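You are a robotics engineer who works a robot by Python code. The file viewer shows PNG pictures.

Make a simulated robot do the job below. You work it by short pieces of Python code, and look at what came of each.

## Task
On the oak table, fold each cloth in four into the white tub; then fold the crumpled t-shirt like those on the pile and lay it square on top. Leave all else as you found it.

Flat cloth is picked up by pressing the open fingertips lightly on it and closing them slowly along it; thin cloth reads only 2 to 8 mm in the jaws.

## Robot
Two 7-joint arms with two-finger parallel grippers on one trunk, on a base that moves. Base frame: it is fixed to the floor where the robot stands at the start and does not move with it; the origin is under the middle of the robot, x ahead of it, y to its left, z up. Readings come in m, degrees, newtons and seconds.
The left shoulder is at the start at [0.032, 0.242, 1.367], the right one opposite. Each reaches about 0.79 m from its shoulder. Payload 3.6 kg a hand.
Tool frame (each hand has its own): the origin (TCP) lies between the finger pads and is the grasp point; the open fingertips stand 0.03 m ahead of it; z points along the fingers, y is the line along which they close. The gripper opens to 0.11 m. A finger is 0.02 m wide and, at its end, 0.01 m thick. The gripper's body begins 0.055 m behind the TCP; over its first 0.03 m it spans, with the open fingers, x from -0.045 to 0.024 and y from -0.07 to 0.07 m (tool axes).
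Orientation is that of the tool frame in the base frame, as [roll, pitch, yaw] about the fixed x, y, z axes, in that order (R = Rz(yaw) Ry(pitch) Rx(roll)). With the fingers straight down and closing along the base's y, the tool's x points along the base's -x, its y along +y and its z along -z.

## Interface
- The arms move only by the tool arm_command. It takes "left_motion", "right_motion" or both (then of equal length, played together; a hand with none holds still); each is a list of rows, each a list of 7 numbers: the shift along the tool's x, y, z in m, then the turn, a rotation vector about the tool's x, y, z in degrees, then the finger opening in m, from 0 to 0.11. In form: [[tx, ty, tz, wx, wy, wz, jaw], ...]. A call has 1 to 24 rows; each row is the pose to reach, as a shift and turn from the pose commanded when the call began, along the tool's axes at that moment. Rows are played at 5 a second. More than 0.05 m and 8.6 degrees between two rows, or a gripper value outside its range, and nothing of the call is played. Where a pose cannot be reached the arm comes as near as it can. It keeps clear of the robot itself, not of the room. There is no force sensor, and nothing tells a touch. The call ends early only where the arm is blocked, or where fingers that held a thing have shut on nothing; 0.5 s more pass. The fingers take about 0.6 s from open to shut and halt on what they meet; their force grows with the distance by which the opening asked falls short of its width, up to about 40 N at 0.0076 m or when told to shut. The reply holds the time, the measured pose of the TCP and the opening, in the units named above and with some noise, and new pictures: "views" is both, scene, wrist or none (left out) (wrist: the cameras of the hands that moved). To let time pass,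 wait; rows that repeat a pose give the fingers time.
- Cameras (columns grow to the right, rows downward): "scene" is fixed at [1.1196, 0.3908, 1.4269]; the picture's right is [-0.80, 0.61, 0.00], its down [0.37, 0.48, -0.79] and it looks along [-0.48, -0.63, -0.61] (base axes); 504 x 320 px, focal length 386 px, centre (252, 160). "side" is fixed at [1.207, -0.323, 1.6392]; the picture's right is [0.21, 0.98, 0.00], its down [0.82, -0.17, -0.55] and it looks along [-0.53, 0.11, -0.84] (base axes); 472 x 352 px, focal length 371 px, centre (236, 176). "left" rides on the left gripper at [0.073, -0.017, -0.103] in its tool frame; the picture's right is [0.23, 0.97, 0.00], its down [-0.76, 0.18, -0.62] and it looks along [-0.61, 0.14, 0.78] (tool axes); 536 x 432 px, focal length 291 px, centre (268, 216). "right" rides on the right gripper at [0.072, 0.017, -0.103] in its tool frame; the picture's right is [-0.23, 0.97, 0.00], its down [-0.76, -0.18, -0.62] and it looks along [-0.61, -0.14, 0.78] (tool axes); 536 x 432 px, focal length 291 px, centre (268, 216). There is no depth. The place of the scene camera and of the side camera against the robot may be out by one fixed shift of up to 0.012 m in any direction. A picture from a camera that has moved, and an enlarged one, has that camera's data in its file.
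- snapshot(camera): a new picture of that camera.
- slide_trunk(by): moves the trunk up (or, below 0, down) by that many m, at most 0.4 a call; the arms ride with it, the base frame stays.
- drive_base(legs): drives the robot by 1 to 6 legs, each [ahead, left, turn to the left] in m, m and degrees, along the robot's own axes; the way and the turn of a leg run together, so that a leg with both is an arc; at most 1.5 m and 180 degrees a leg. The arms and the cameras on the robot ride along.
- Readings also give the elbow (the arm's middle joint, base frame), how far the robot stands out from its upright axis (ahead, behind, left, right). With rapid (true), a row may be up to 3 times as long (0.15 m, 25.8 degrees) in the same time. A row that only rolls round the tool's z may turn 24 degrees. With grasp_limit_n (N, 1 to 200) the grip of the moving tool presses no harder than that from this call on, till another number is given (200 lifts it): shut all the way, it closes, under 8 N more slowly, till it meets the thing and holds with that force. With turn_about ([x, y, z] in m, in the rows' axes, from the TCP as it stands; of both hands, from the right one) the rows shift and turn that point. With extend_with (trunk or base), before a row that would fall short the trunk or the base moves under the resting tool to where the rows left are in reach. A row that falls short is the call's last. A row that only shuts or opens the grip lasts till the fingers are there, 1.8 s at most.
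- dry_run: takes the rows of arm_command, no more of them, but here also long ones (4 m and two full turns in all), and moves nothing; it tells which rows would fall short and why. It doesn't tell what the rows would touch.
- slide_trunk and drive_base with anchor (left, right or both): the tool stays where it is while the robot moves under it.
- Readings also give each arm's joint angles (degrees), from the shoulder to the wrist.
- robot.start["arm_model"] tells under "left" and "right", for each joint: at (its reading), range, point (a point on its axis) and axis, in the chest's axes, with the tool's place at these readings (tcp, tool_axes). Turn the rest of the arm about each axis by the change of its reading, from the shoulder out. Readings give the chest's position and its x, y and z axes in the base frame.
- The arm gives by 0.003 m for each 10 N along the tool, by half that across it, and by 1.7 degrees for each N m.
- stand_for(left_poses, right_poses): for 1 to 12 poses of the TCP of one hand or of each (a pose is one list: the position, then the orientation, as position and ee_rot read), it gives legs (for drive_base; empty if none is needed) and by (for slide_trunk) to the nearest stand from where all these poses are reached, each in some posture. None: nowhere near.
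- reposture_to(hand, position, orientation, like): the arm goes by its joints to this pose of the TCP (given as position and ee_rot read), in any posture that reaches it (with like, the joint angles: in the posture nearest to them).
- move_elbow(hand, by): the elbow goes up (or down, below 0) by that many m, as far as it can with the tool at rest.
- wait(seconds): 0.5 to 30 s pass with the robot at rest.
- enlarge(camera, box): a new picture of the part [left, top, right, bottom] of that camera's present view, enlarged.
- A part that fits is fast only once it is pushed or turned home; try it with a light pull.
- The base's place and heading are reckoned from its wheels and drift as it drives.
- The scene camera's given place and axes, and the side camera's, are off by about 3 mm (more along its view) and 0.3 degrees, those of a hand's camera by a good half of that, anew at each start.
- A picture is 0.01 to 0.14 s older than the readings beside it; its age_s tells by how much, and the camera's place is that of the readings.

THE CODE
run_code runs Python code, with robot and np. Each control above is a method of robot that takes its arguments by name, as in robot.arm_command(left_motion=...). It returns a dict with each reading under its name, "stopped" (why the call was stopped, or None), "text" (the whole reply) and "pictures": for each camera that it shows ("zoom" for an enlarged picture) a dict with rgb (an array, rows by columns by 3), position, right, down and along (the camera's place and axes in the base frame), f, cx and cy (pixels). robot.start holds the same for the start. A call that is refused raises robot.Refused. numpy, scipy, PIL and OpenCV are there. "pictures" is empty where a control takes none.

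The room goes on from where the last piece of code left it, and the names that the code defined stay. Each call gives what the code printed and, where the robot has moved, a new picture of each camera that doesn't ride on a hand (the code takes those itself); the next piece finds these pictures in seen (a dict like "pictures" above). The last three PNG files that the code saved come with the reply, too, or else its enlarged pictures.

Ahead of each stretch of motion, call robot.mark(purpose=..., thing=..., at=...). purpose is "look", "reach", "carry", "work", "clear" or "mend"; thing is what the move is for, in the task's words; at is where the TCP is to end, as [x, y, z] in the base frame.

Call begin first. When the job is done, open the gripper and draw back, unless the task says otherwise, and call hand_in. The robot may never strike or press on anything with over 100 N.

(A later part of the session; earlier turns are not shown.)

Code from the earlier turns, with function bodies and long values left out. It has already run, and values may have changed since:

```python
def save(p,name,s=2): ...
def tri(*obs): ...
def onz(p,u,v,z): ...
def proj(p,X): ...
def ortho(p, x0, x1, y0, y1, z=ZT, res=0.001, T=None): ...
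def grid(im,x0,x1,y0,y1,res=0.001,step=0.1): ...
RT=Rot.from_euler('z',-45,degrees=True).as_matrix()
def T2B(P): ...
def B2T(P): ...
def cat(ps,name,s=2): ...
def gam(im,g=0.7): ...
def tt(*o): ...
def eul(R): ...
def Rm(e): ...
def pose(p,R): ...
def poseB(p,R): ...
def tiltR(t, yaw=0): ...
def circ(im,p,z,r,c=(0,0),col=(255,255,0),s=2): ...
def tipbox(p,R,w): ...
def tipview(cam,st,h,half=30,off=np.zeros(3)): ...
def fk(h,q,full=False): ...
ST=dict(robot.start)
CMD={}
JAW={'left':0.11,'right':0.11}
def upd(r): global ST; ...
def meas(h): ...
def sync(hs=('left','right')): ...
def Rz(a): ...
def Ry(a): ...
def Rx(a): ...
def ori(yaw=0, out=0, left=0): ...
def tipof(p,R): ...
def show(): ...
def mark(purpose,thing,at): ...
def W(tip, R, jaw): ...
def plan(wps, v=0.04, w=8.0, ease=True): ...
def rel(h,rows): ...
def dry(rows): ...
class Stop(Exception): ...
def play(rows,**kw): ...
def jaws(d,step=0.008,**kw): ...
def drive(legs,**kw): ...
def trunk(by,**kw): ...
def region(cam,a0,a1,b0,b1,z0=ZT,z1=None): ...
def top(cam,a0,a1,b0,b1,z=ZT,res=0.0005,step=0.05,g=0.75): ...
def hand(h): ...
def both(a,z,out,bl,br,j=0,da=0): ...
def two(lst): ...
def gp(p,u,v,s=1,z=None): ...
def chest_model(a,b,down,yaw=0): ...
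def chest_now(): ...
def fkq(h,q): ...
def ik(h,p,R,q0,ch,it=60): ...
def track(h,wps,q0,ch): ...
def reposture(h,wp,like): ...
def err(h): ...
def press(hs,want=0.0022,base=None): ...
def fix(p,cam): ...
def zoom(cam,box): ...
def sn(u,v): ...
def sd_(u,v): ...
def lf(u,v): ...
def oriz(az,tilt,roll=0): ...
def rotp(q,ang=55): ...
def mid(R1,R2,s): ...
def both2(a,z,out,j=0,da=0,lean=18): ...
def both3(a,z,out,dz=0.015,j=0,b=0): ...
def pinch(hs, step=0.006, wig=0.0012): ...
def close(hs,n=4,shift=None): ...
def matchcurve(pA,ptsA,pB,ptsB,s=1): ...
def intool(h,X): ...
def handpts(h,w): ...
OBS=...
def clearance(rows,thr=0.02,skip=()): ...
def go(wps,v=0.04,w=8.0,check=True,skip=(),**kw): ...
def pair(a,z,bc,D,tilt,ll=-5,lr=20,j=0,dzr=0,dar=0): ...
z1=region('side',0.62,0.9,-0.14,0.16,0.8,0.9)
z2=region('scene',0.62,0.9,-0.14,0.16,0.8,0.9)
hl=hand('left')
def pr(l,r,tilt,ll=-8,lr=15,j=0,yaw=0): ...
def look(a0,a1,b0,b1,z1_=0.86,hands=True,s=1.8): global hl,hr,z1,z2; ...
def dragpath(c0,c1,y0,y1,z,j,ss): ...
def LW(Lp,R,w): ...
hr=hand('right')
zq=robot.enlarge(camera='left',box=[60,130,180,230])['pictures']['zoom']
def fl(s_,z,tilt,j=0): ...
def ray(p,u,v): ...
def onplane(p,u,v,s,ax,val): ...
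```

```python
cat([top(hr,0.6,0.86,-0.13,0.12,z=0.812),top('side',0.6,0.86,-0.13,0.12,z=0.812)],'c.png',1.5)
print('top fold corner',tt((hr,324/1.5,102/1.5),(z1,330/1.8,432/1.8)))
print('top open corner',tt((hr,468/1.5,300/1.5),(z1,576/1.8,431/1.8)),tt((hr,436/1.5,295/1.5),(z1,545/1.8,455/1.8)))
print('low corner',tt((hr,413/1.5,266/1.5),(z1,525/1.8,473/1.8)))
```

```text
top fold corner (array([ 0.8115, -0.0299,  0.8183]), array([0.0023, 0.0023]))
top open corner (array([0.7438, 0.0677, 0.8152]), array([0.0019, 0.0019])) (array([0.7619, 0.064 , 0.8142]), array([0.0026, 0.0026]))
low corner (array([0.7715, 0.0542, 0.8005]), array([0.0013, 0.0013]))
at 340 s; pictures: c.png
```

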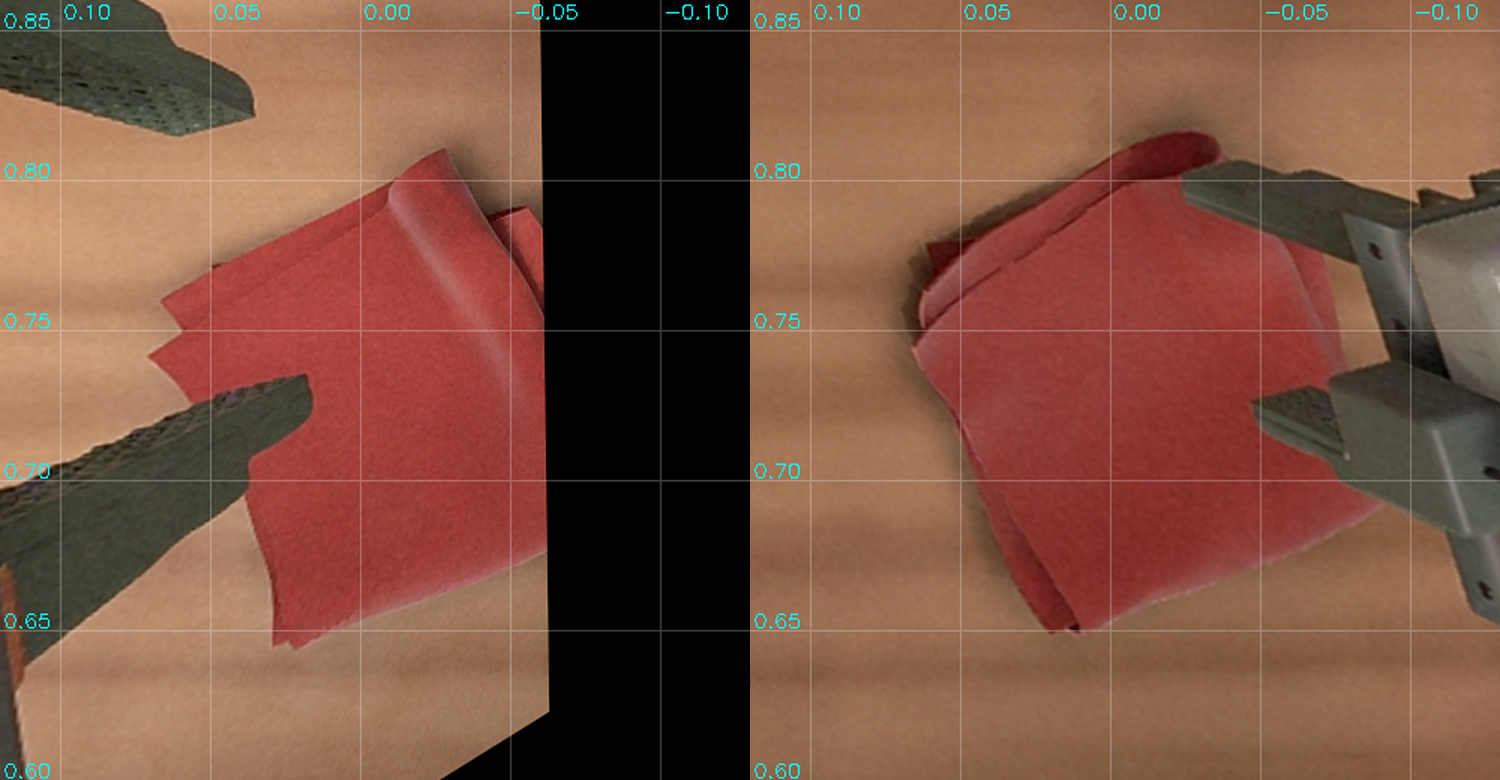

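```python
c0=np.array([0.745,-0.004]);c1=np.array([0.613,-0.052])
mark('reach','red cloth: folded packet',(*c0,0.83))
go({'right':[W((*c0,0.838),ori(111,-0.5),0.05),W((*c0,0.8005),ori(111,-0.5),0.05)]},v=[0.025,0.012]);print(err('right'))
press(['right'],0.0015)
zc=tipof(*CMD['right'])[2]
mark('work','red cloth: slide the packet to the edge',(*c1,0.83))
go({'right':[W((*c1,zc),ori(103,-0.5),0.05)]},v=0.018);show()
look(0.5,0.75,-0.15,0.06,0.85)
cat([top(hr,0.5,0.72,-0.16,0.06,z=0.81),top('side',0.5,0.72,-0.16,0.06,z=0.81)],'c.png',1.3)
```

```text
[-0.0009  0.0011  0.0007]
press {'right': (np.float64(0.7997), np.float64(1.3))}
left tip [0.6895 0.2701 0.93  ] err mm [-0.4  0.1  0. ] z [ 0.26 -0.48 -0.84] w 0.0383 q [ 43.  50. -50. 121.  86. -80.  -6.] elb [0.46 0.6  1.07]
right tip [ 0.6124 -0.0507  0.8015] err mm [-0.8  1.1  1.8] z [-0.    0.01 -1.  ] w 0.0502 q [  73.   44. -105.  112.   85.  -82.   -5.] elb [ 0.52 -0.3   1.14]
base [0.2457 0.1416] -0.7999999999999972 chest [0.2843 0.1402 1.2402] pitch 6.0 trunk [-0.353, 0.411] t 344.5
at 345 s; pictures: scene, side, a.png, b.png, c.png
```

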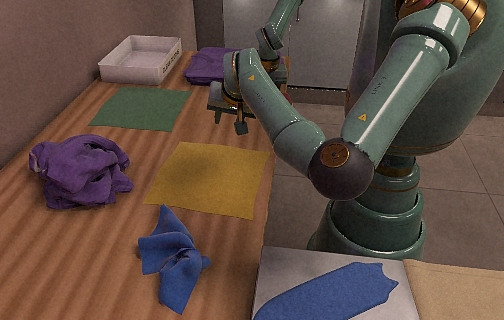

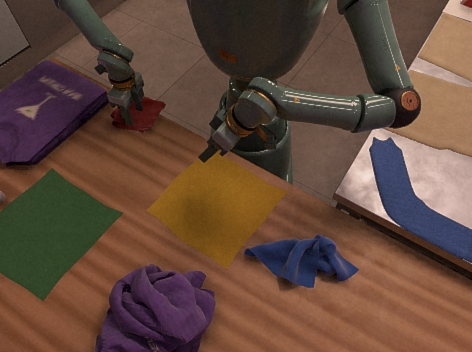

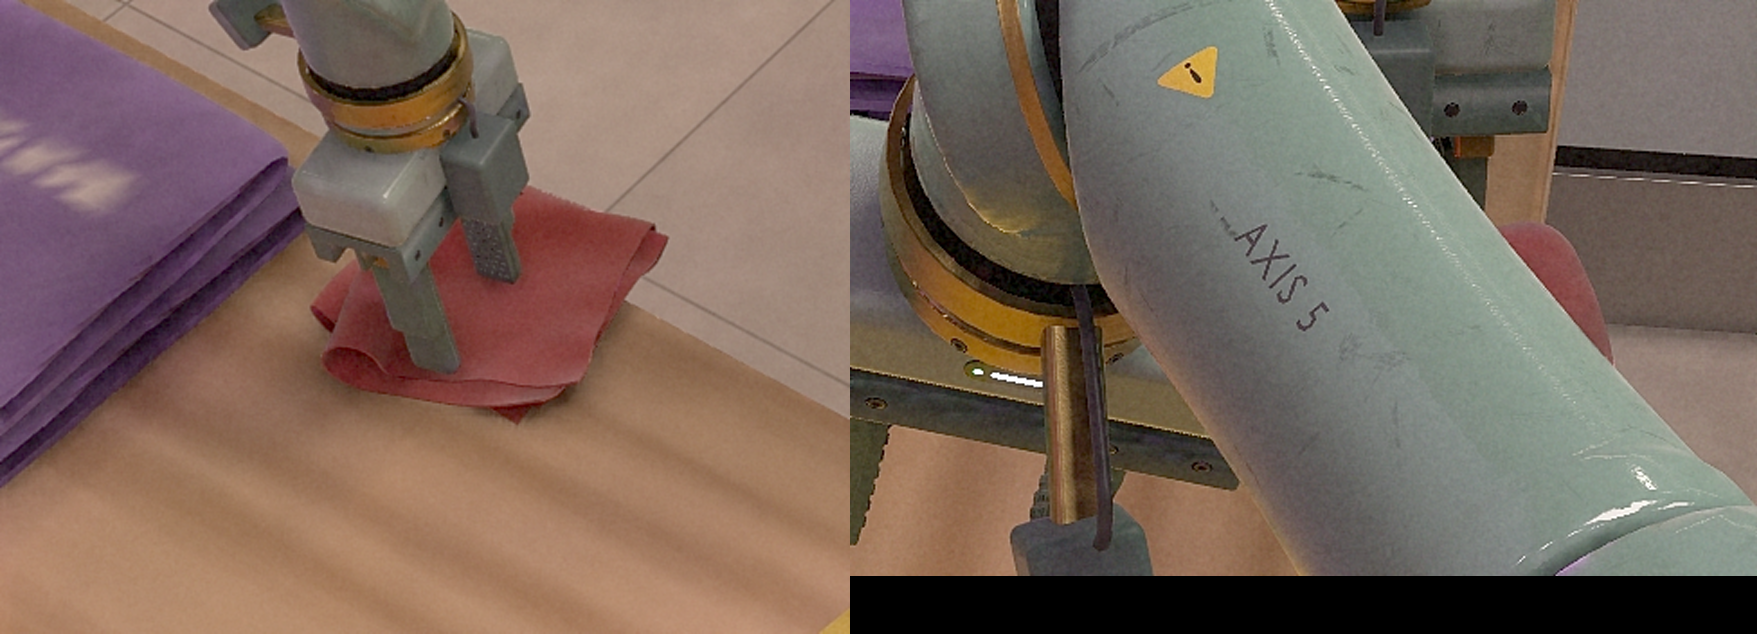

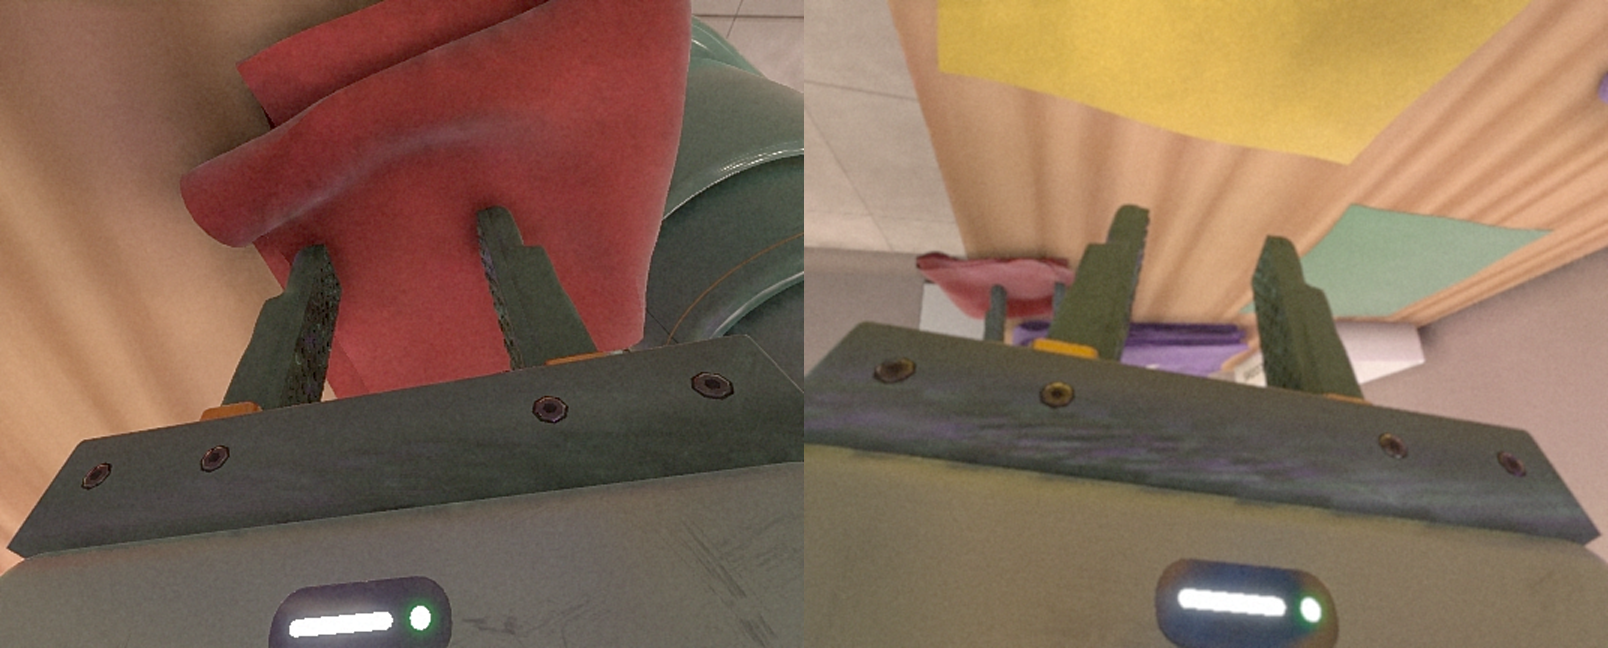

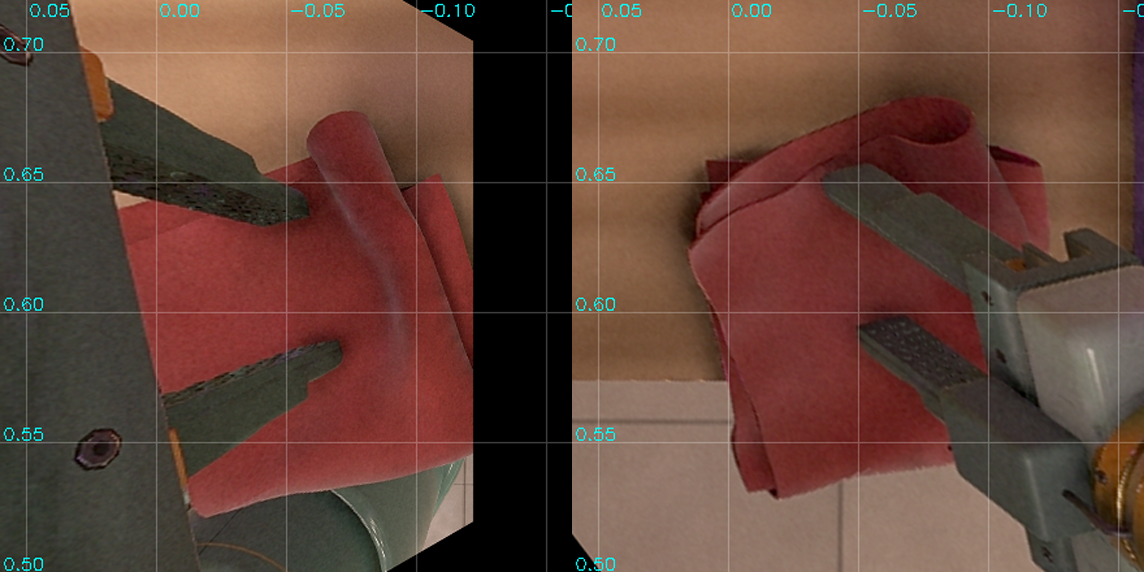

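```python
Rg=oriz(15,64,90)
wr=[W((0.611,-0.051,0.842),ori(103,3),0.05),W((0.555,-0.066,0.868),oriz(15,36,90),0.05),W((0.510,-0.082,0.822),Rg,0.054),LW((0.522,-0.078,0.779),Rg,0.054),LW((0.554,-0.070,0.780),Rg,0.052)]
mark('reach','red cloth: fold of the packet',(0.535,-0.075,0.815))
go({'right':wr},v=[0.03,0.03,0.03,0.02,0.015],skip=('table',));show()
hr=hand('right');zq=robot.enlarge(camera='left',box=[40,130,160,230])['pictures']['zoom']
cat([gam(hr['rgb'],0.6),gam(zq['rgb'],0.7)],'a.png',1.7)
```

```text
right hand would fall short: row 7, 8 (row 7: joint 4 at its end (1 is at the shoulder); short by 0.014 m and 6.0 degrees; another posture of the arm reaches the last pose; with extend_with the robot looks for a place from which the rows are in reach)
Traceback (most recent call last):
  File "code109", line 4, in <module>
    go({'right':wr},v=[0.03,0.03,0.03,0.02,0.015],skip=('table',));show()
    ~~^^^^^^^^^^^^^^^^^^^^^^^^^^^^^^^^^^^^^^^^^^^^^^^^^^^^^^^^^^^^
  File "code89", line 38, in go
    if 'every row is in reach' not in t: print(t);raise Stop('dry run')
                                                  ^^^^^^^^^^^^^^^^^^^^^
Stop: dry run
at 345 s; pictures: scene, side
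```

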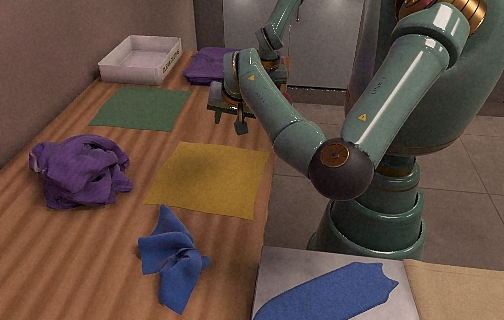

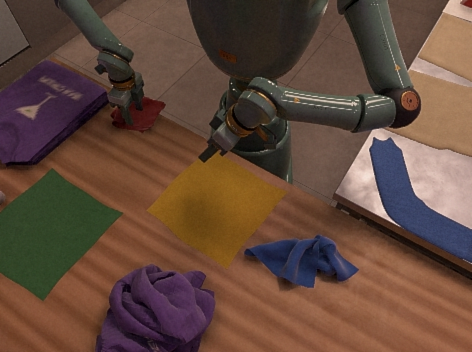

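```python
wr=[W((0.611,-0.051,0.84),ori(103,4),0.05),W((0.575,-0.064,0.858),oriz(16,36,90),0.05),W((0.518,-0.08,0.842),oriz(16,58,90),0.054),LW((0.507,-0.081,0.785),Rg,0.054),LW((0.554,-0.070,0.780),Rg,0.052)]
go({'right':wr},v=[0.03,0.03,0.03,0.025,0.016],skip=('table',));show()
hr=hand('right');zq=robot.enlarge(camera='left',box=[40,130,160,230])['pictures']['zoom']
cat([gam(hr['rgb'],0.6),gam(zq['rgb'],0.7)],'a.png',1.7)
```

```text
left tip [0.6898 0.2702 0.9301] err mm [-0.2  0.2  0.1] z [ 0.26 -0.48 -0.84] w 0.0383 q [ 43.  50. -50. 121.  86. -80.  -6.] elb [0.46 0.6  1.07]
right tip [ 0.5648 -0.0662  0.8042] err mm [-0.1  0.8  0.9] z [ 0.87  0.24 -0.44] w 0.0531 q [  38.   57. -114.  121.  -34.  -82.   48.] elb [ 0.39 -0.35  1.07]
base [0.2458 0.1416] -0.7999999999999972 chest [0.2847 0.1401 1.2393] pitch 6.0 trunk [-0.353, 0.411] t 348.2
at 348 s; pictures: scene, side, a.png
```

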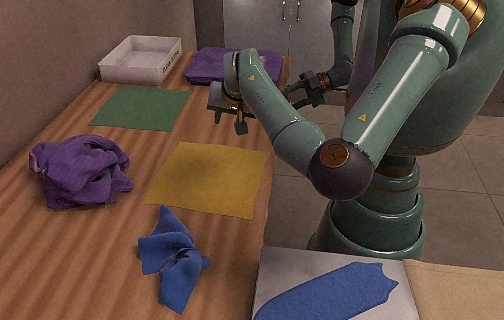

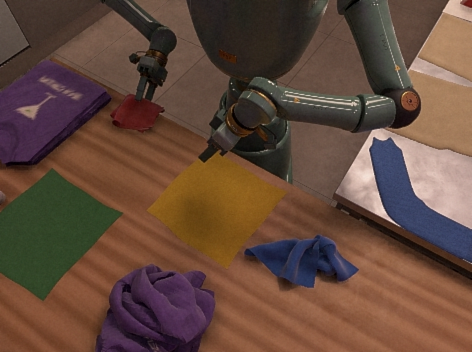

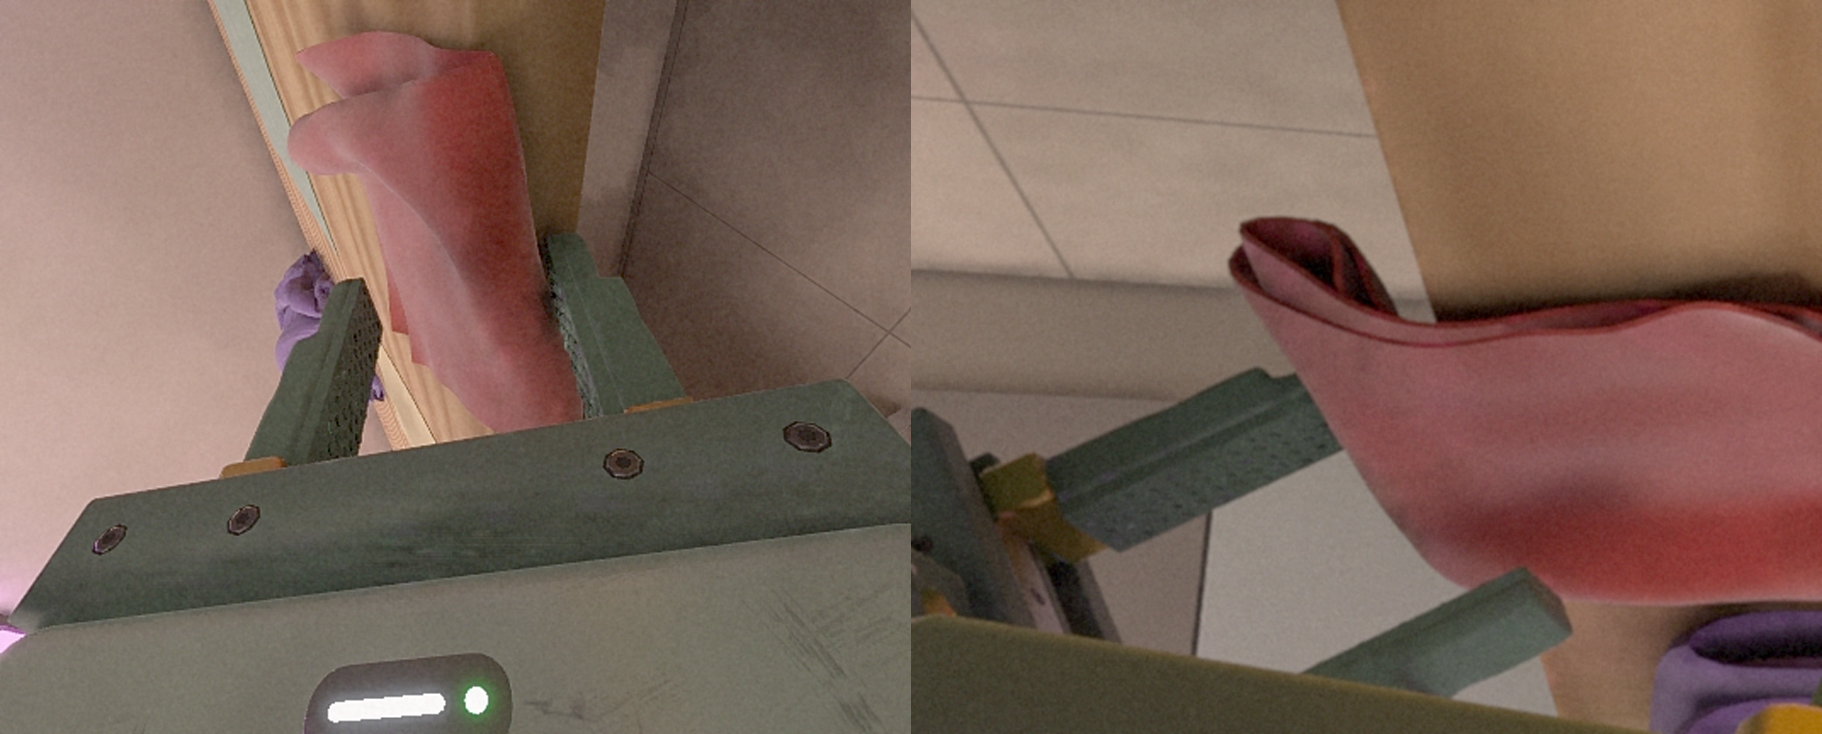

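```python
go({'right':[LW((0.555,-0.068,0.794),Rg,0.03),LW((0.556,-0.067,0.800),Rg,0.012),LW((0.556,-0.067,0.803),Rg,0.0)]},v=0.012,skip=('table',));print(ST['right_width'])
print({k:v for k,v in ST.items() if 'out' in k or 'stand' in k})
qr=np.array(ST['right_joint angles'])
for (a,b,d) in [(0.33,-0.10,0.25),(0.35,-0.10,0.2),(0.35,-0.06,0.2),(0.35,-0.06,0.25)]:
    print(a,b,d,chest_model(a,b,d)[0])
    track('right',[W((1.0,-0.33,0.98),oriz(0,55,90),0),W((1.13,-0.355,0.91),oriz(0,45,90),0),W((1.085,-0.355,0.825),oriz(0,22,90),0),W((1.085,-0.355,0.89),oriz(0,22,90),0),W((1.085,-0.22,0.825),oriz(0,22,90),0)],[60,40,-90,100,40,-70,20],chest_model(a,b,d))
print(chest_now()[0],chest_model(0.2458,0.1416,0.128)[0])
```

```text
0.0125
{'stands out': [0.47, 0.32, 0.54, 0.56], "left joints allow a turn about the tool's z of": [160.0, -180.0], "right joints allow a turn about the tool's z of": [320.0, -240.0]}
0.33 -0.1 0.25 [ 0.3891 -0.1     1.1172]
   [ 1.   -0.33  0.98] [ 90.  48. -78. 105.  59. -79.  -3.] err 0.000 elb [ 0.64 -0.55  1.08]
   [ 1.13  -0.355  0.91 ] [ 91.  25. -79.  50.  72. -58. -42.] err 0.000 elb [ 0.7  -0.45  1.07]
   [ 1.085 -0.355  0.825] [ 90.  11. -78.  22.  93. -74. -58.] err 0.000 elb [ 0.72 -0.38  1.06]
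   [ 1.085 -0.355  0.89 ] [ 95.  15. -77.  30.  96. -83. -51.] err 0.000 elb [ 0.72 -0.4   1.09]
   [ 1.085 -0.22   0.825] [ 88.   0. -74.  26.  83. -78. -41.] err 0.011 elb [ 0.71 -0.27  1.07]
0.35 -0.1 0.2 [ 0.3997 -0.1     1.1672]
   [ 1.   -0.33  0.98] [ 84.  49. -82. 107.  51. -75.   1.] err 0.000 elb [ 0.64 -0.56  1.11]
   [ 1.13  -0.355  0.91 ] [ 86.  26. -85.  52.  69. -52. -38.] err 0.000 elb [ 0.71 -0.45  1.1 ]
   [ 1.085 -0.355  0.825] [ 84.  13. -83.  24.  94. -67. -58.] err 0.000 elb [ 0.72 -0.38  1.09]
   [ 1.085 -0.355  0.89 ] [ 90.  19. -83.  37.  96. -76. -49.] err 0.000 elb [ 0.72 -0.41  1.12]
   [ 1.085 -0.22   0.825] [ 84.  -2. -81.  20.  85. -69. -45.] err 0.011 elb [ 0.71 -0.26  1.1 ]
0.35 -0.06 0.2 [ 0.3997 -0.06    1.1672]
   [ 1.   -0.33  0.98] [ 84.  54. -82. 107.  51. -69.  -4.] err 0.000 elb [ 0.62 -0.54  1.12]
   [ 1.13  -0.355  0.91 ] [ 87.  30. -86.  51.  73. -48. -45.] err 0.000 elb [ 0.7  -0.43  1.11]
   [ 1.085 -0.355  0.825] [ 84.  14. -83.  19.  98. -66. -66.] err 0.000 elb [ 0.72 -0.35  1.09]
   [ 1.085 -0.355  0.89 ] [ 90.  22. -84.  35.  99. -75. -55.] err 0.000 elb [ 0.72 -0.39  1.12]
   [ 1.085 -0.22   0.825] [ 85.  -2. -86.  11.  95. -66. -56.] err 0.002 elb [ 0.72 -0.26  1.09]
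0.35 -0.06 0.25 [ 0.4091 -0.06    1.1172]
   [ 1.   -0.33  0.98] [ 90.  56. -78. 110.  60. -76.  -6.] err 0.000 elb [ 0.63 -0.54  1.08]
   [ 1.13  -0.355  0.91 ] [ 91.  34. -80.  59.  73. -58. -41.] err 0.000 elb [ 0.7  -0.45  1.07]
   [ 1.085 -0.355  0.825] [ 89.  25. -82.  41.  95. -75. -51.] err 0.000 elb [ 0.72 -0.41  1.06]
   [ 1.085 -0.355  0.89 ] [ 95.  27. -81.  45.  99. -84. -47.] err 0.000 elb [ 0.72 -0.42  1.09]
   [ 1.085 -0.22   0.825] [ 90.  10. -85.  38.  92. -77. -38.] err 0.000 elb [ 0.74 -0.33  1.06]
[0.2846 0.1402 1.2392] [0.2818 0.1416 1.2392]
at 349 s; pictures: scene, side
```

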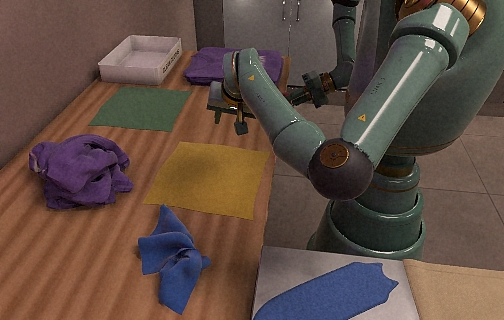

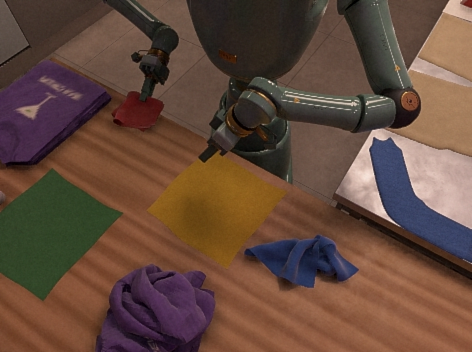

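```python
def basepose():
    x=ST['robot x, y, heading'];p=B2T([x[0],x[1],0]);return p[0],p[1],x[2]+45
def leg_to(a,b,yaw):
    a0,b0,y0=basepose();d=Rz(-y0)[:2,:2]@np.array([a-a0,b-b0]);th=np.radians(yaw-y0)
    if abs(th)>1e-3:
        M=np.array([[np.sin(th),-(1-np.cos(th))],[1-np.cos(th),np.sin(th)]])/th;d=np.linalg.solve(M,d)
    return [float(d[0]),float(d[1]),float(yaw-y0)]
track('right',[W((1.0,-0.33,0.99),oriz(0,55,90),0),W((1.13,-0.355,0.91),oriz(0,45,90),0),W((1.085,-0.355,0.825),oriz(0,22,90),0),W((1.085,-0.355,0.89),oriz(0,22,90),0),W((1.085,-0.22,0.825),oriz(0,22,90),0)],[60,40,-90,100,40,-70,20],chest_model(0.33,-0.06,0.128,20))
mark('carry','red cloth into the tub',(1.075,-0.355,0.855))
go({'right':[W((0.57,-0.063,0.835),oriz(15,64,90),0),W((0.65,-0.06,0.92),oriz(10,62,90),0),W((0.76,-0.08,1.0),oriz(0,60,90),0)]},v=[0.015,0.03,0.03],skip=('table',));show()
look(0.7,0.9,-0.17,0.03,1.02)
```

```text
[ 1.   -0.33  0.99] [ 70.  82. -84. 113.  35. -59.   9.] err 0.000 elb [ 0.63 -0.53  1.21]
   [ 1.13  -0.355  0.91 ] [ 75.  58. -90.  62.  63. -37. -33.] err 0.000 elb [ 0.72 -0.44  1.17]
   [ 1.085 -0.355  0.825] [ 73.  46. -92.  40. 101. -52. -59.] err 0.000 elb [ 0.74 -0.39  1.14]
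   [ 1.085 -0.355  0.89 ] [ 81.  53. -94.  53. 100. -60. -50.] err 0.000 elb [ 0.73 -0.42  1.18]
   [ 1.085 -0.22   0.825] [ 77.  35. -98.  44.  93. -55. -38.] err 0.000 elb [ 0.76 -0.32  1.15]
left tip [0.6898 0.2701 0.93  ] err mm [-0.2  0.1  0. ] z [ 0.26 -0.48 -0.84] w 0.0383 q [ 43.  50. -50. 121.  86. -80.  -6.] elb [0.46 0.6  1.07]
right tip [ 0.7596 -0.079   1.0008] err mm [-0.5  1.   0.6] z [ 0.87  0.   -0.49] w 0.0125 q [ 70.  57. -90. 132.  30. -89.  24.] elb [ 0.47 -0.35  1.15]
base [0.2457 0.1416] -0.7999999999999972 chest [0.2849 0.1402 1.2389] pitch 6.0 trunk [-0.353, 0.411] t 352.2
at 353 s; pictures: scene, side, a.png, b.png
```

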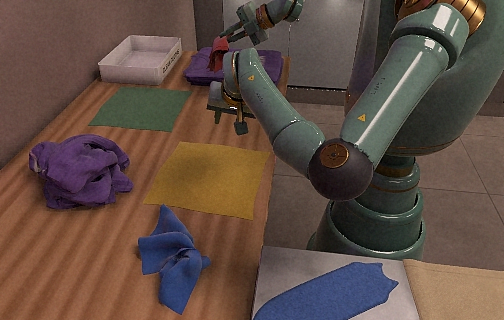

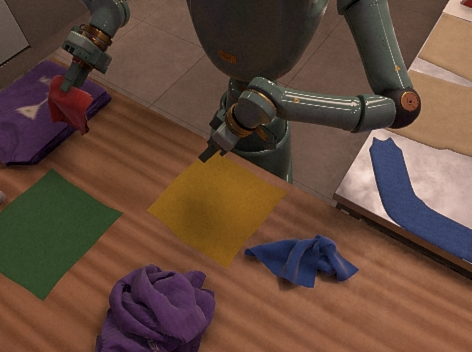

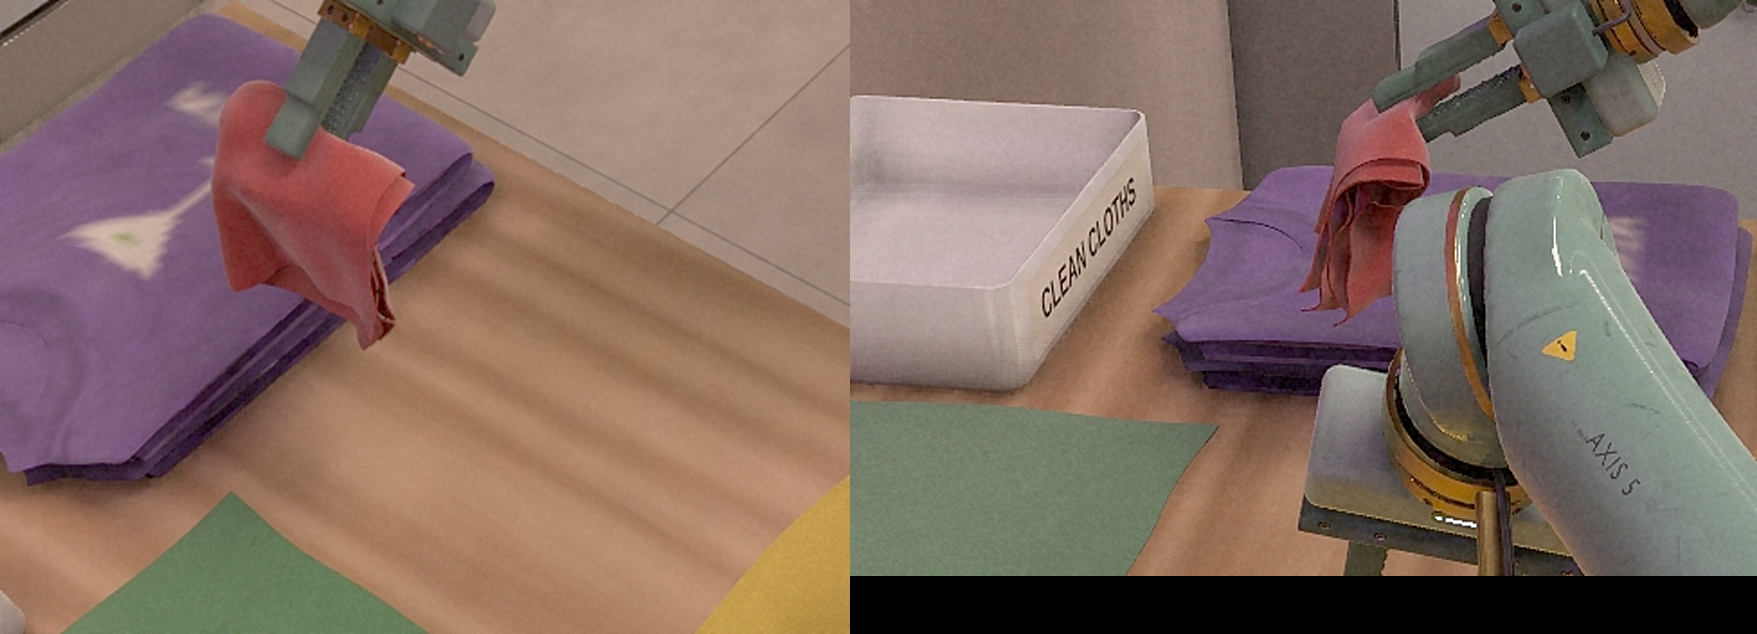

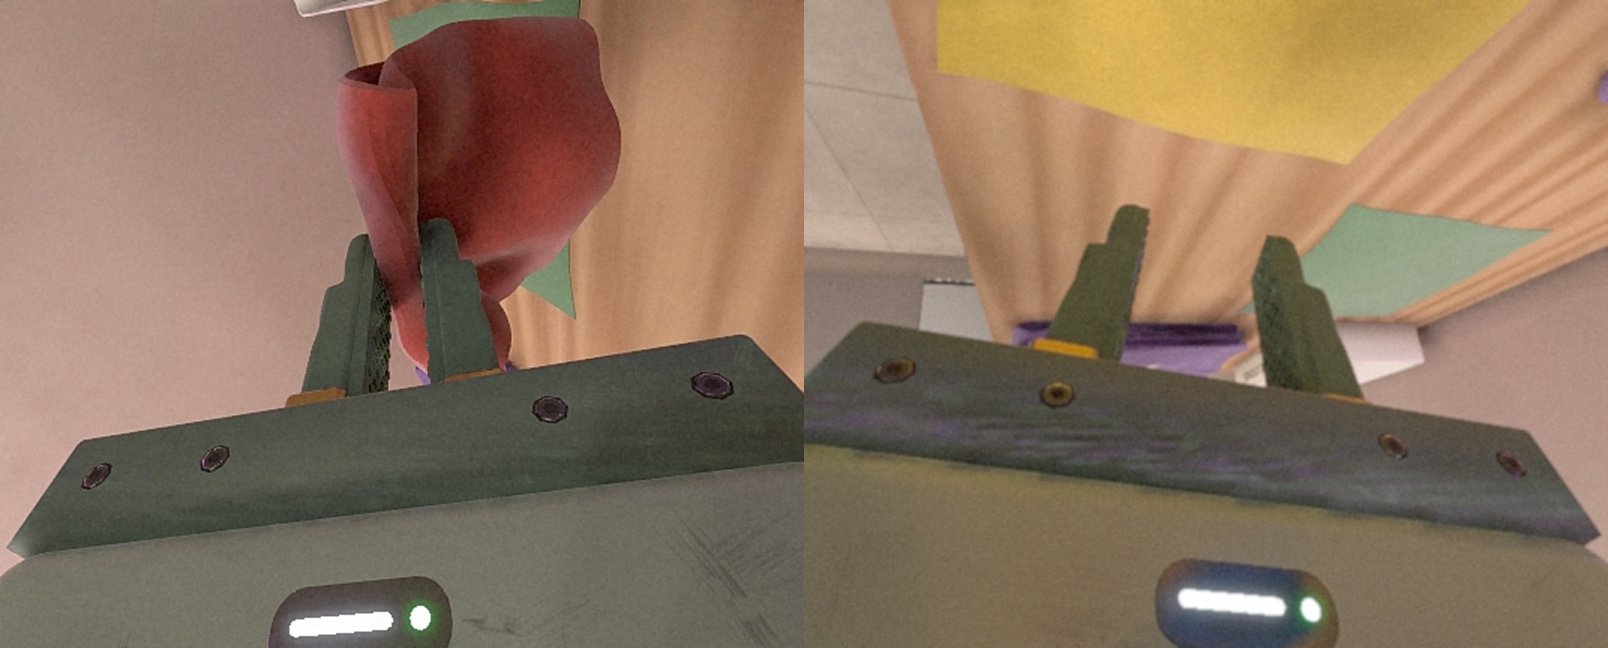

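```python
l=leg_to(0.33,-0.06,20);print(l)
drive([l]);show()
JAW['right']=0.0
wr=[W((1.0,-0.27,1.0),oriz(8,45,90),0),W((1.15,-0.35,0.99),oriz(0,36,90),0)]
go({'right':wr},v=0.04);show()
look(1.0,1.24,-0.45,-0.12,1.0)
```

```text
[0.04974669109012774, -0.2140385576630476, 20.799999999999997]
left tip [0.6984 0.2197 0.9298] err mm [0. 0. 0.] z [ 0.42 -0.35 -0.84] w 0.0383 q [ 43.  50. -50. 121.  86. -80.  -6.] elb [0.36 0.45 1.07]
right tip [ 0.8908 -0.0798  1.0008] err mm [0. 0. 0.] z [ 0.8   0.32 -0.5 ] w 0.0125 q [ 71.  57. -90. 132.  31. -89.  24.] elb [ 0.72 -0.44  1.15]
base [ 0.3345 -0.0604] 20.9 chest [ 0.3698 -0.0499  1.2389] pitch 6.0 trunk [-0.353, 0.411] t 355.8
left tip [0.6977 0.22   0.9299] err mm [-0.6  0.4  0.1] z [ 0.42 -0.35 -0.84] w 0.0383 q [ 43.  50. -50. 121.  86. -81.  -6.] elb [0.36 0.45 1.07]
right tip [ 1.1497 -0.3493  0.9911] err mm [-0.1  0.7  1.2] z [ 0.58  0.   -0.81] w 0.004 q [ 85.  55. -84.  55.  87. -60. -48.] elb [ 0.74 -0.42  1.2 ]
base [ 0.3342 -0.06  ] 20.9 chest [ 0.3689 -0.049   1.2385] pitch 6.0 trunk [-0.353, 0.411] t 358.6
at 359 s; pictures: scene, side, a.png, b.png
```

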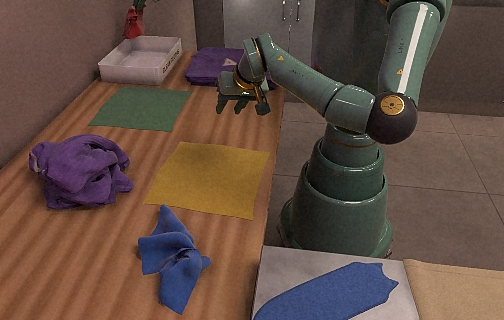

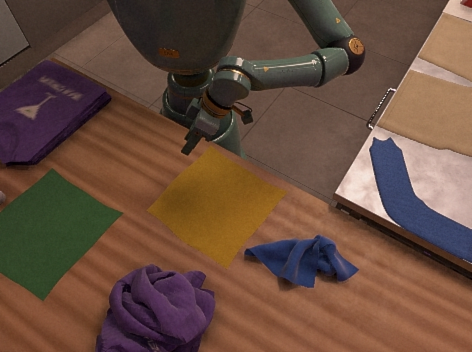

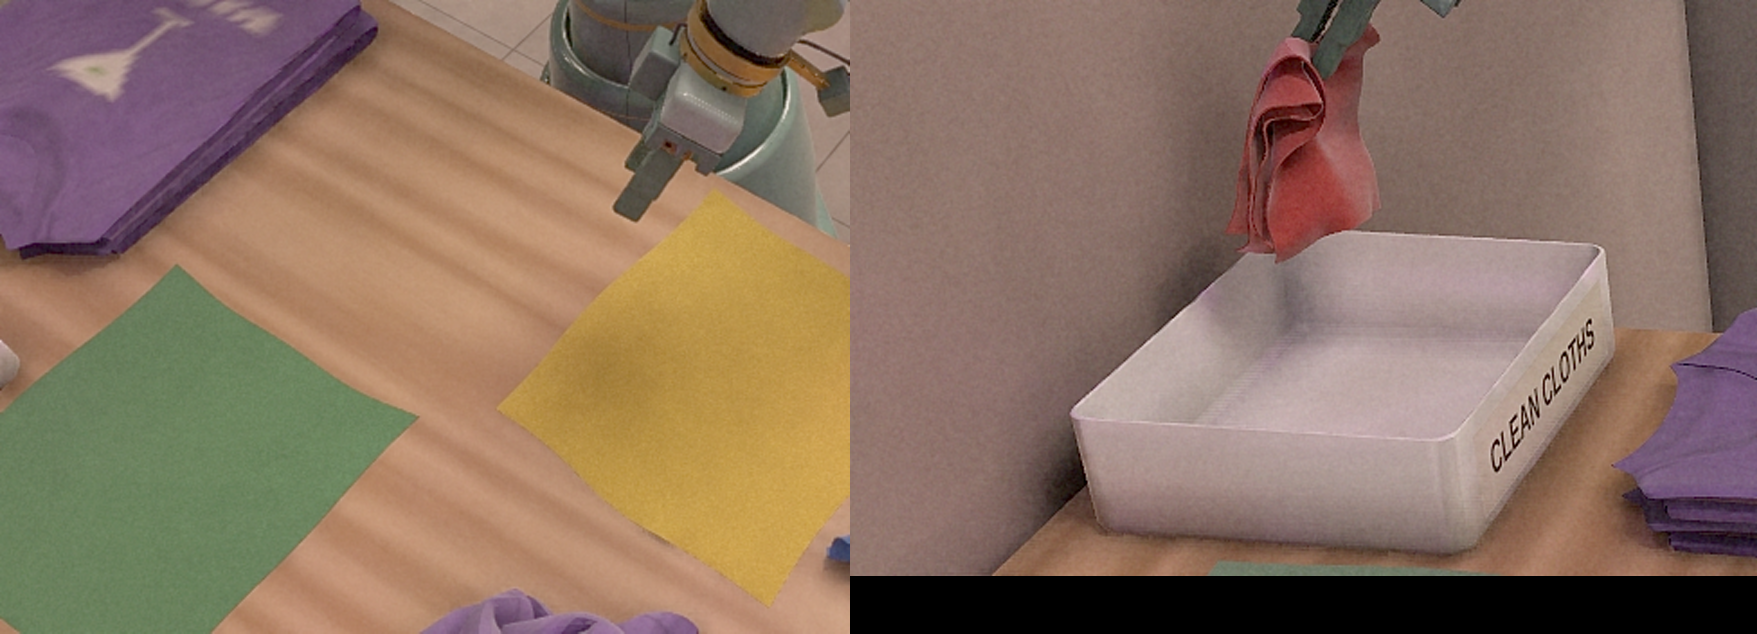

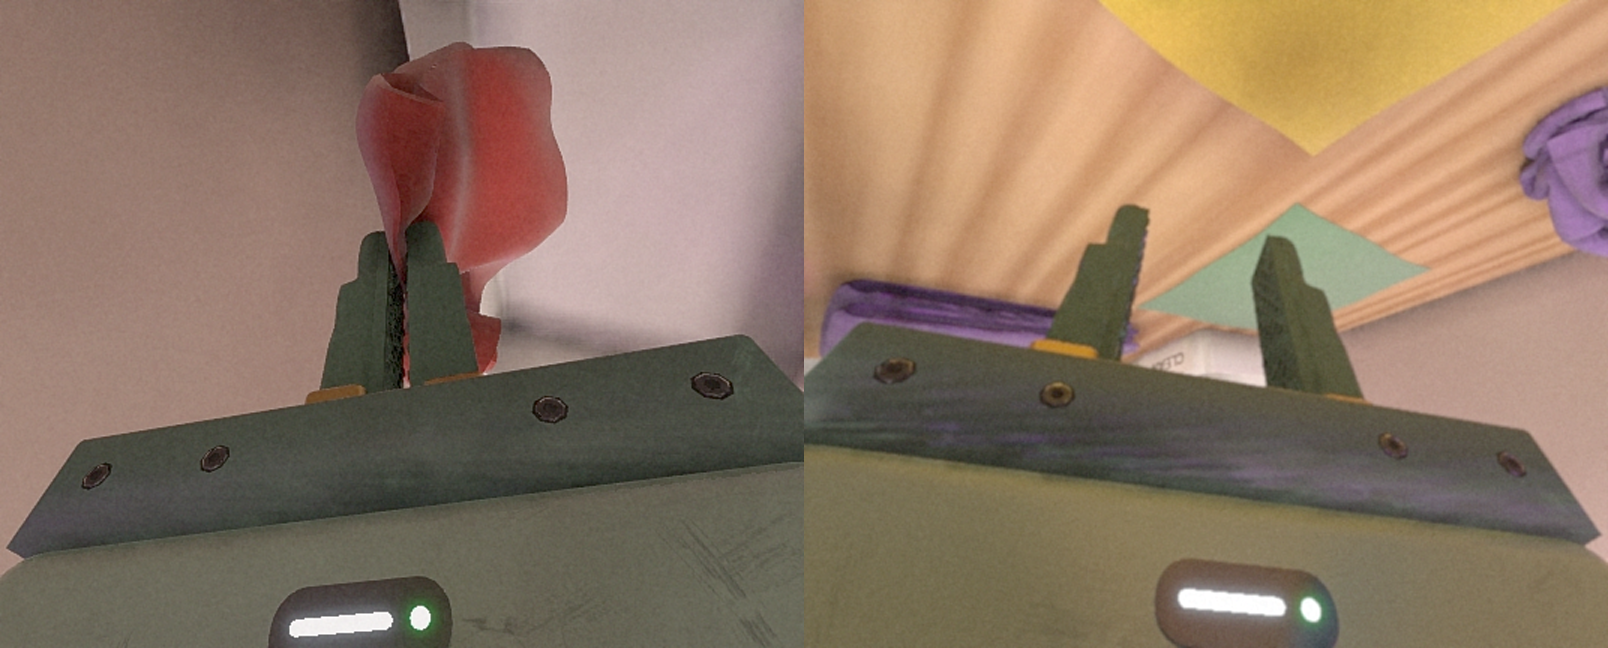

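```python
print('green NL',gp(hl,1296-804,203,1.5),gp(z1,418,416,1.8));print('yellow FR',gp(hl,1312-804,156,1.5),gp(z1,497,408,1.8));print('green NR',gp(hl,1142-804,305,1.5),gp(z1,177,265,1.8))
print('far rim by hand cam',[gp(hr,u,v,1.5,0.868) for u,v in [(401,0),(409,58),(488,290)]])
print('tub floor left edge',[gp(hr,u,v,1.5,0.803) for u,v in [(520,322),(640,345)]])
for n,(u,v) in {'FL':(1075,412),'NL':(1452,436),'NR':(1603,247),'FR':(1345,232)}.items(): print(n,gp(z2,u-850,v,1.8,0.868))
for u,v in [(1227,235),(1275,262),(1380,207)]: print([np.round(onplane(z2,u-850,v,1.8,1,b),3) for b in (-0.29,-0.35,-0.41)])
```

```text
green NL [0.8757 0.146  0.8   ] [0.8778 0.1329 0.8   ]
yellow FR [0.8396 0.1888 0.8   ] [0.8403 0.178  0.8   ]
green NR [ 0.8822 -0.0969  0.8   ] [ 0.8822 -0.1238  0.8   ]
far rim by hand cam [array([ 1.2212, -0.4135,  0.868 ]), array([ 1.2231, -0.3878,  0.868 ]), array([ 1.1931, -0.2384,  0.868 ])]
tub floor left edge [array([ 1.204 , -0.1539,  0.803 ]), array([ 1.1035, -0.1596,  0.803 ])]
FL [ 1.2266 -0.1559  0.868 ]
NL [ 1.0126 -0.1533  0.868 ]
NR [ 1.0118 -0.4389  0.868 ]
FR [ 1.1813 -0.4427  0.868 ]
[array([ 1.185, -0.29 ,  0.92 ]), array([ 1.215, -0.35 ,  0.897]), array([ 1.244, -0.41 ,  0.875])]
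[array([ 1.159, -0.29 ,  0.906]), array([ 1.188, -0.35 ,  0.882]), array([ 1.216, -0.41 ,  0.859])]
[array([ 1.09 , -0.29 ,  0.941]), array([ 1.116, -0.35 ,  0.919]), array([ 1.141, -0.41 ,  0.897])]
at 359 s; pictures: none, as the robot has not moved
```

```python
def settub(a0,a1,b0,b1):
    OBS.update({'tubN':((a0-0.004,b0,0.8),(a0+0.008,b1,0.87)),'tubF':((a1-0.008,b0,0.8),(a1+0.004,b1,0.87)),'tubL':((a0,b1-0.008,0.8),(a1,b1+0.004,0.87)),'tubR':((a0,b0-0.004,0.8),(a1,b0+0.008,0.87))})
settub(1.012,1.224,-0.428,-0.142)
def tw(a,b,z,tilt,j=0,az=0): return W((a,b,z),oriz(az,tilt,90),j)
bt=-0.344
go({'right':[tw(1.162,bt,0.915,38),tw(1.150,bt,0.897,38),tw(1.125,bt,0.876,38),tw(1.105,bt,0.856,34)]},v=[0.025,0.012,0.012,0.012]);show()
def looktub():
    global z2,hr
    z2=region('scene',1.0,1.24,-0.45,-0.12,0.8,0.93);hr=hand('right')
    cat([gam(z2['rgb'],0.7),gam(hr['rgb'],0.7)],'a.png',1.8)
looktub()
```

```text
clearance {('right', 'tubN'): (0.019, 11)}
left tip [0.6979 0.2201 0.9297] err mm [-0.4  0.4 -0.1] z [ 0.42 -0.35 -0.84] w 0.0383 q [ 43.  50. -50. 121.  86. -80.  -6.] elb [0.36 0.44 1.07]
right tip [ 1.1056 -0.3441  0.8568] err mm [ 0.6 -0.1  0.8] z [ 0.56 -0.   -0.83] w 0.004 q [ 71.  55. -88.  58.  76. -44. -40.] elb [ 0.73 -0.43  1.15]
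base [ 0.3342 -0.06  ] 20.9 chest [ 0.3689 -0.049   1.2399] pitch 6.0 trunk [-0.353, 0.411] t 363.0
at 363 s; pictures: scene, side, a.png
```

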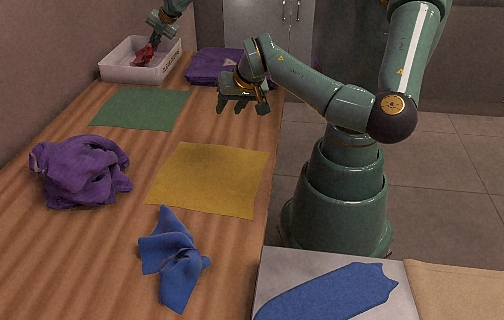

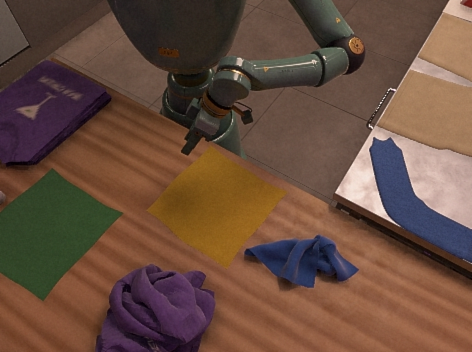

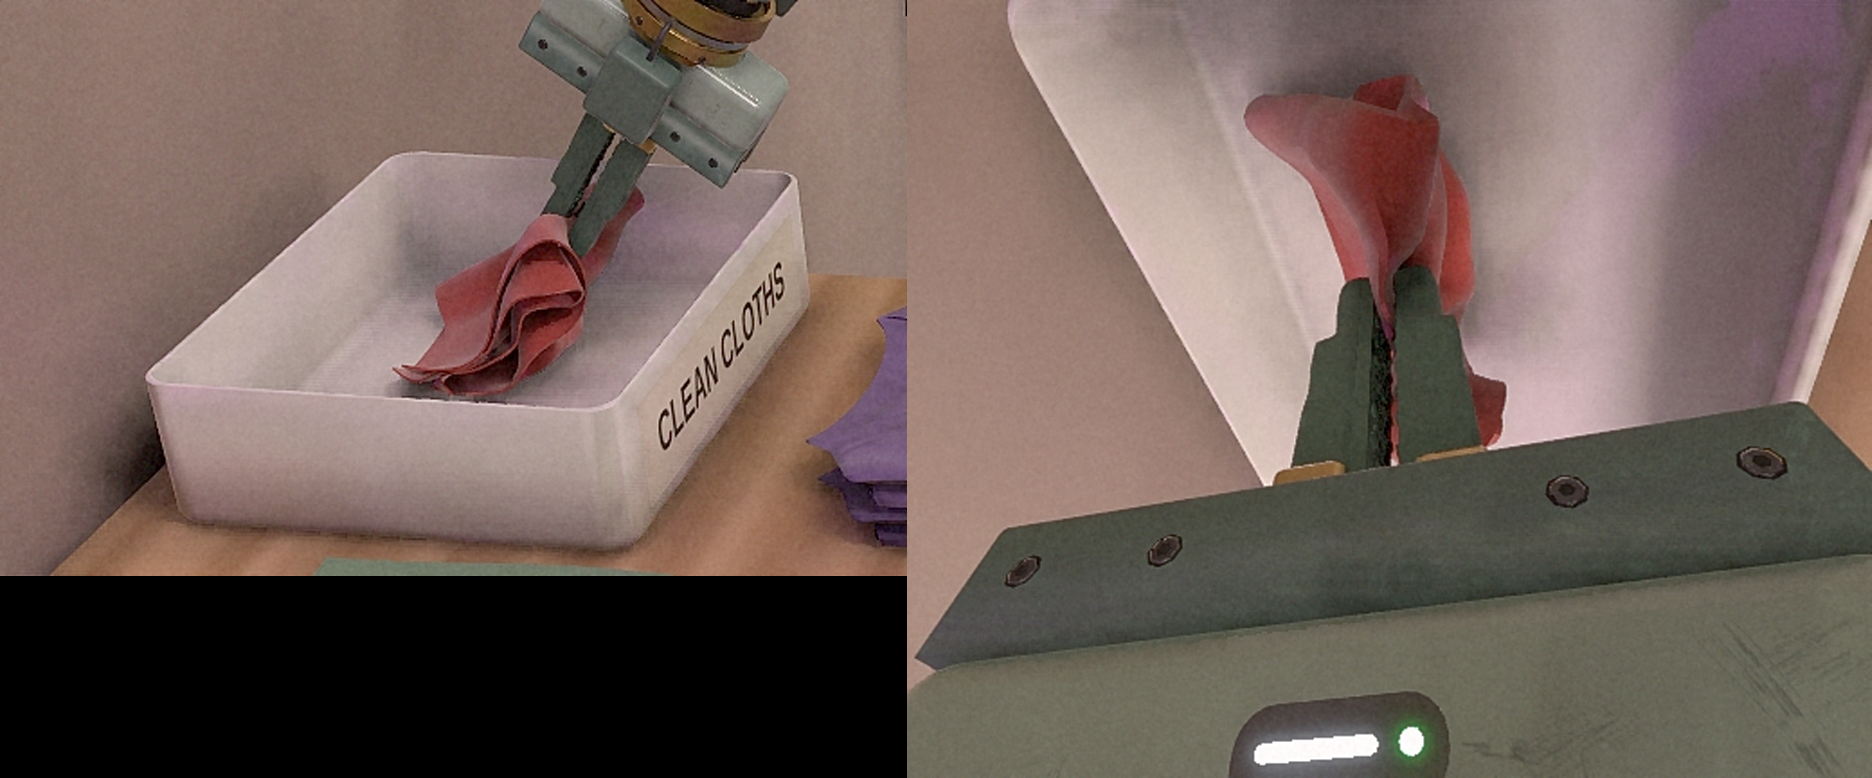

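```python
go({'right':[tw(1.082,bt,0.842,29),tw(1.066,bt,0.829,24)]},v=0.012,w=4)
mark('clear','red cloth',(1.045,bt,0.93))
go({'right':[tw(1.064,bt,0.829,22,0.022),tw(1.058,bt,0.836,20,0.04),tw(1.055,bt,0.90,22,0.04)]},v=[0.01,0.01,0.025],w=4);show()
looktub()
```

```text
left tip [0.698  0.2201 0.9297] err mm [-0.4  0.5 -0.2] z [ 0.41 -0.35 -0.84] w 0.0383 q [ 43.  50. -50. 121.  86. -80.  -6.] elb [0.36 0.44 1.07]
right tip [ 1.0557 -0.3439  0.9011] err mm [0.7 0.1 1.1] z [ 0.37 -0.   -0.93] w 0.0399 q [ 79.  62. -89.  70.  92. -65. -37.] elb [ 0.72 -0.46  1.19]
base [ 0.3342 -0.06  ] 20.9 chest [ 0.369  -0.0489  1.2398] pitch 6.0 trunk [-0.353, 0.411] t 366.0
at 366 s; pictures: scene, side, a.png
```

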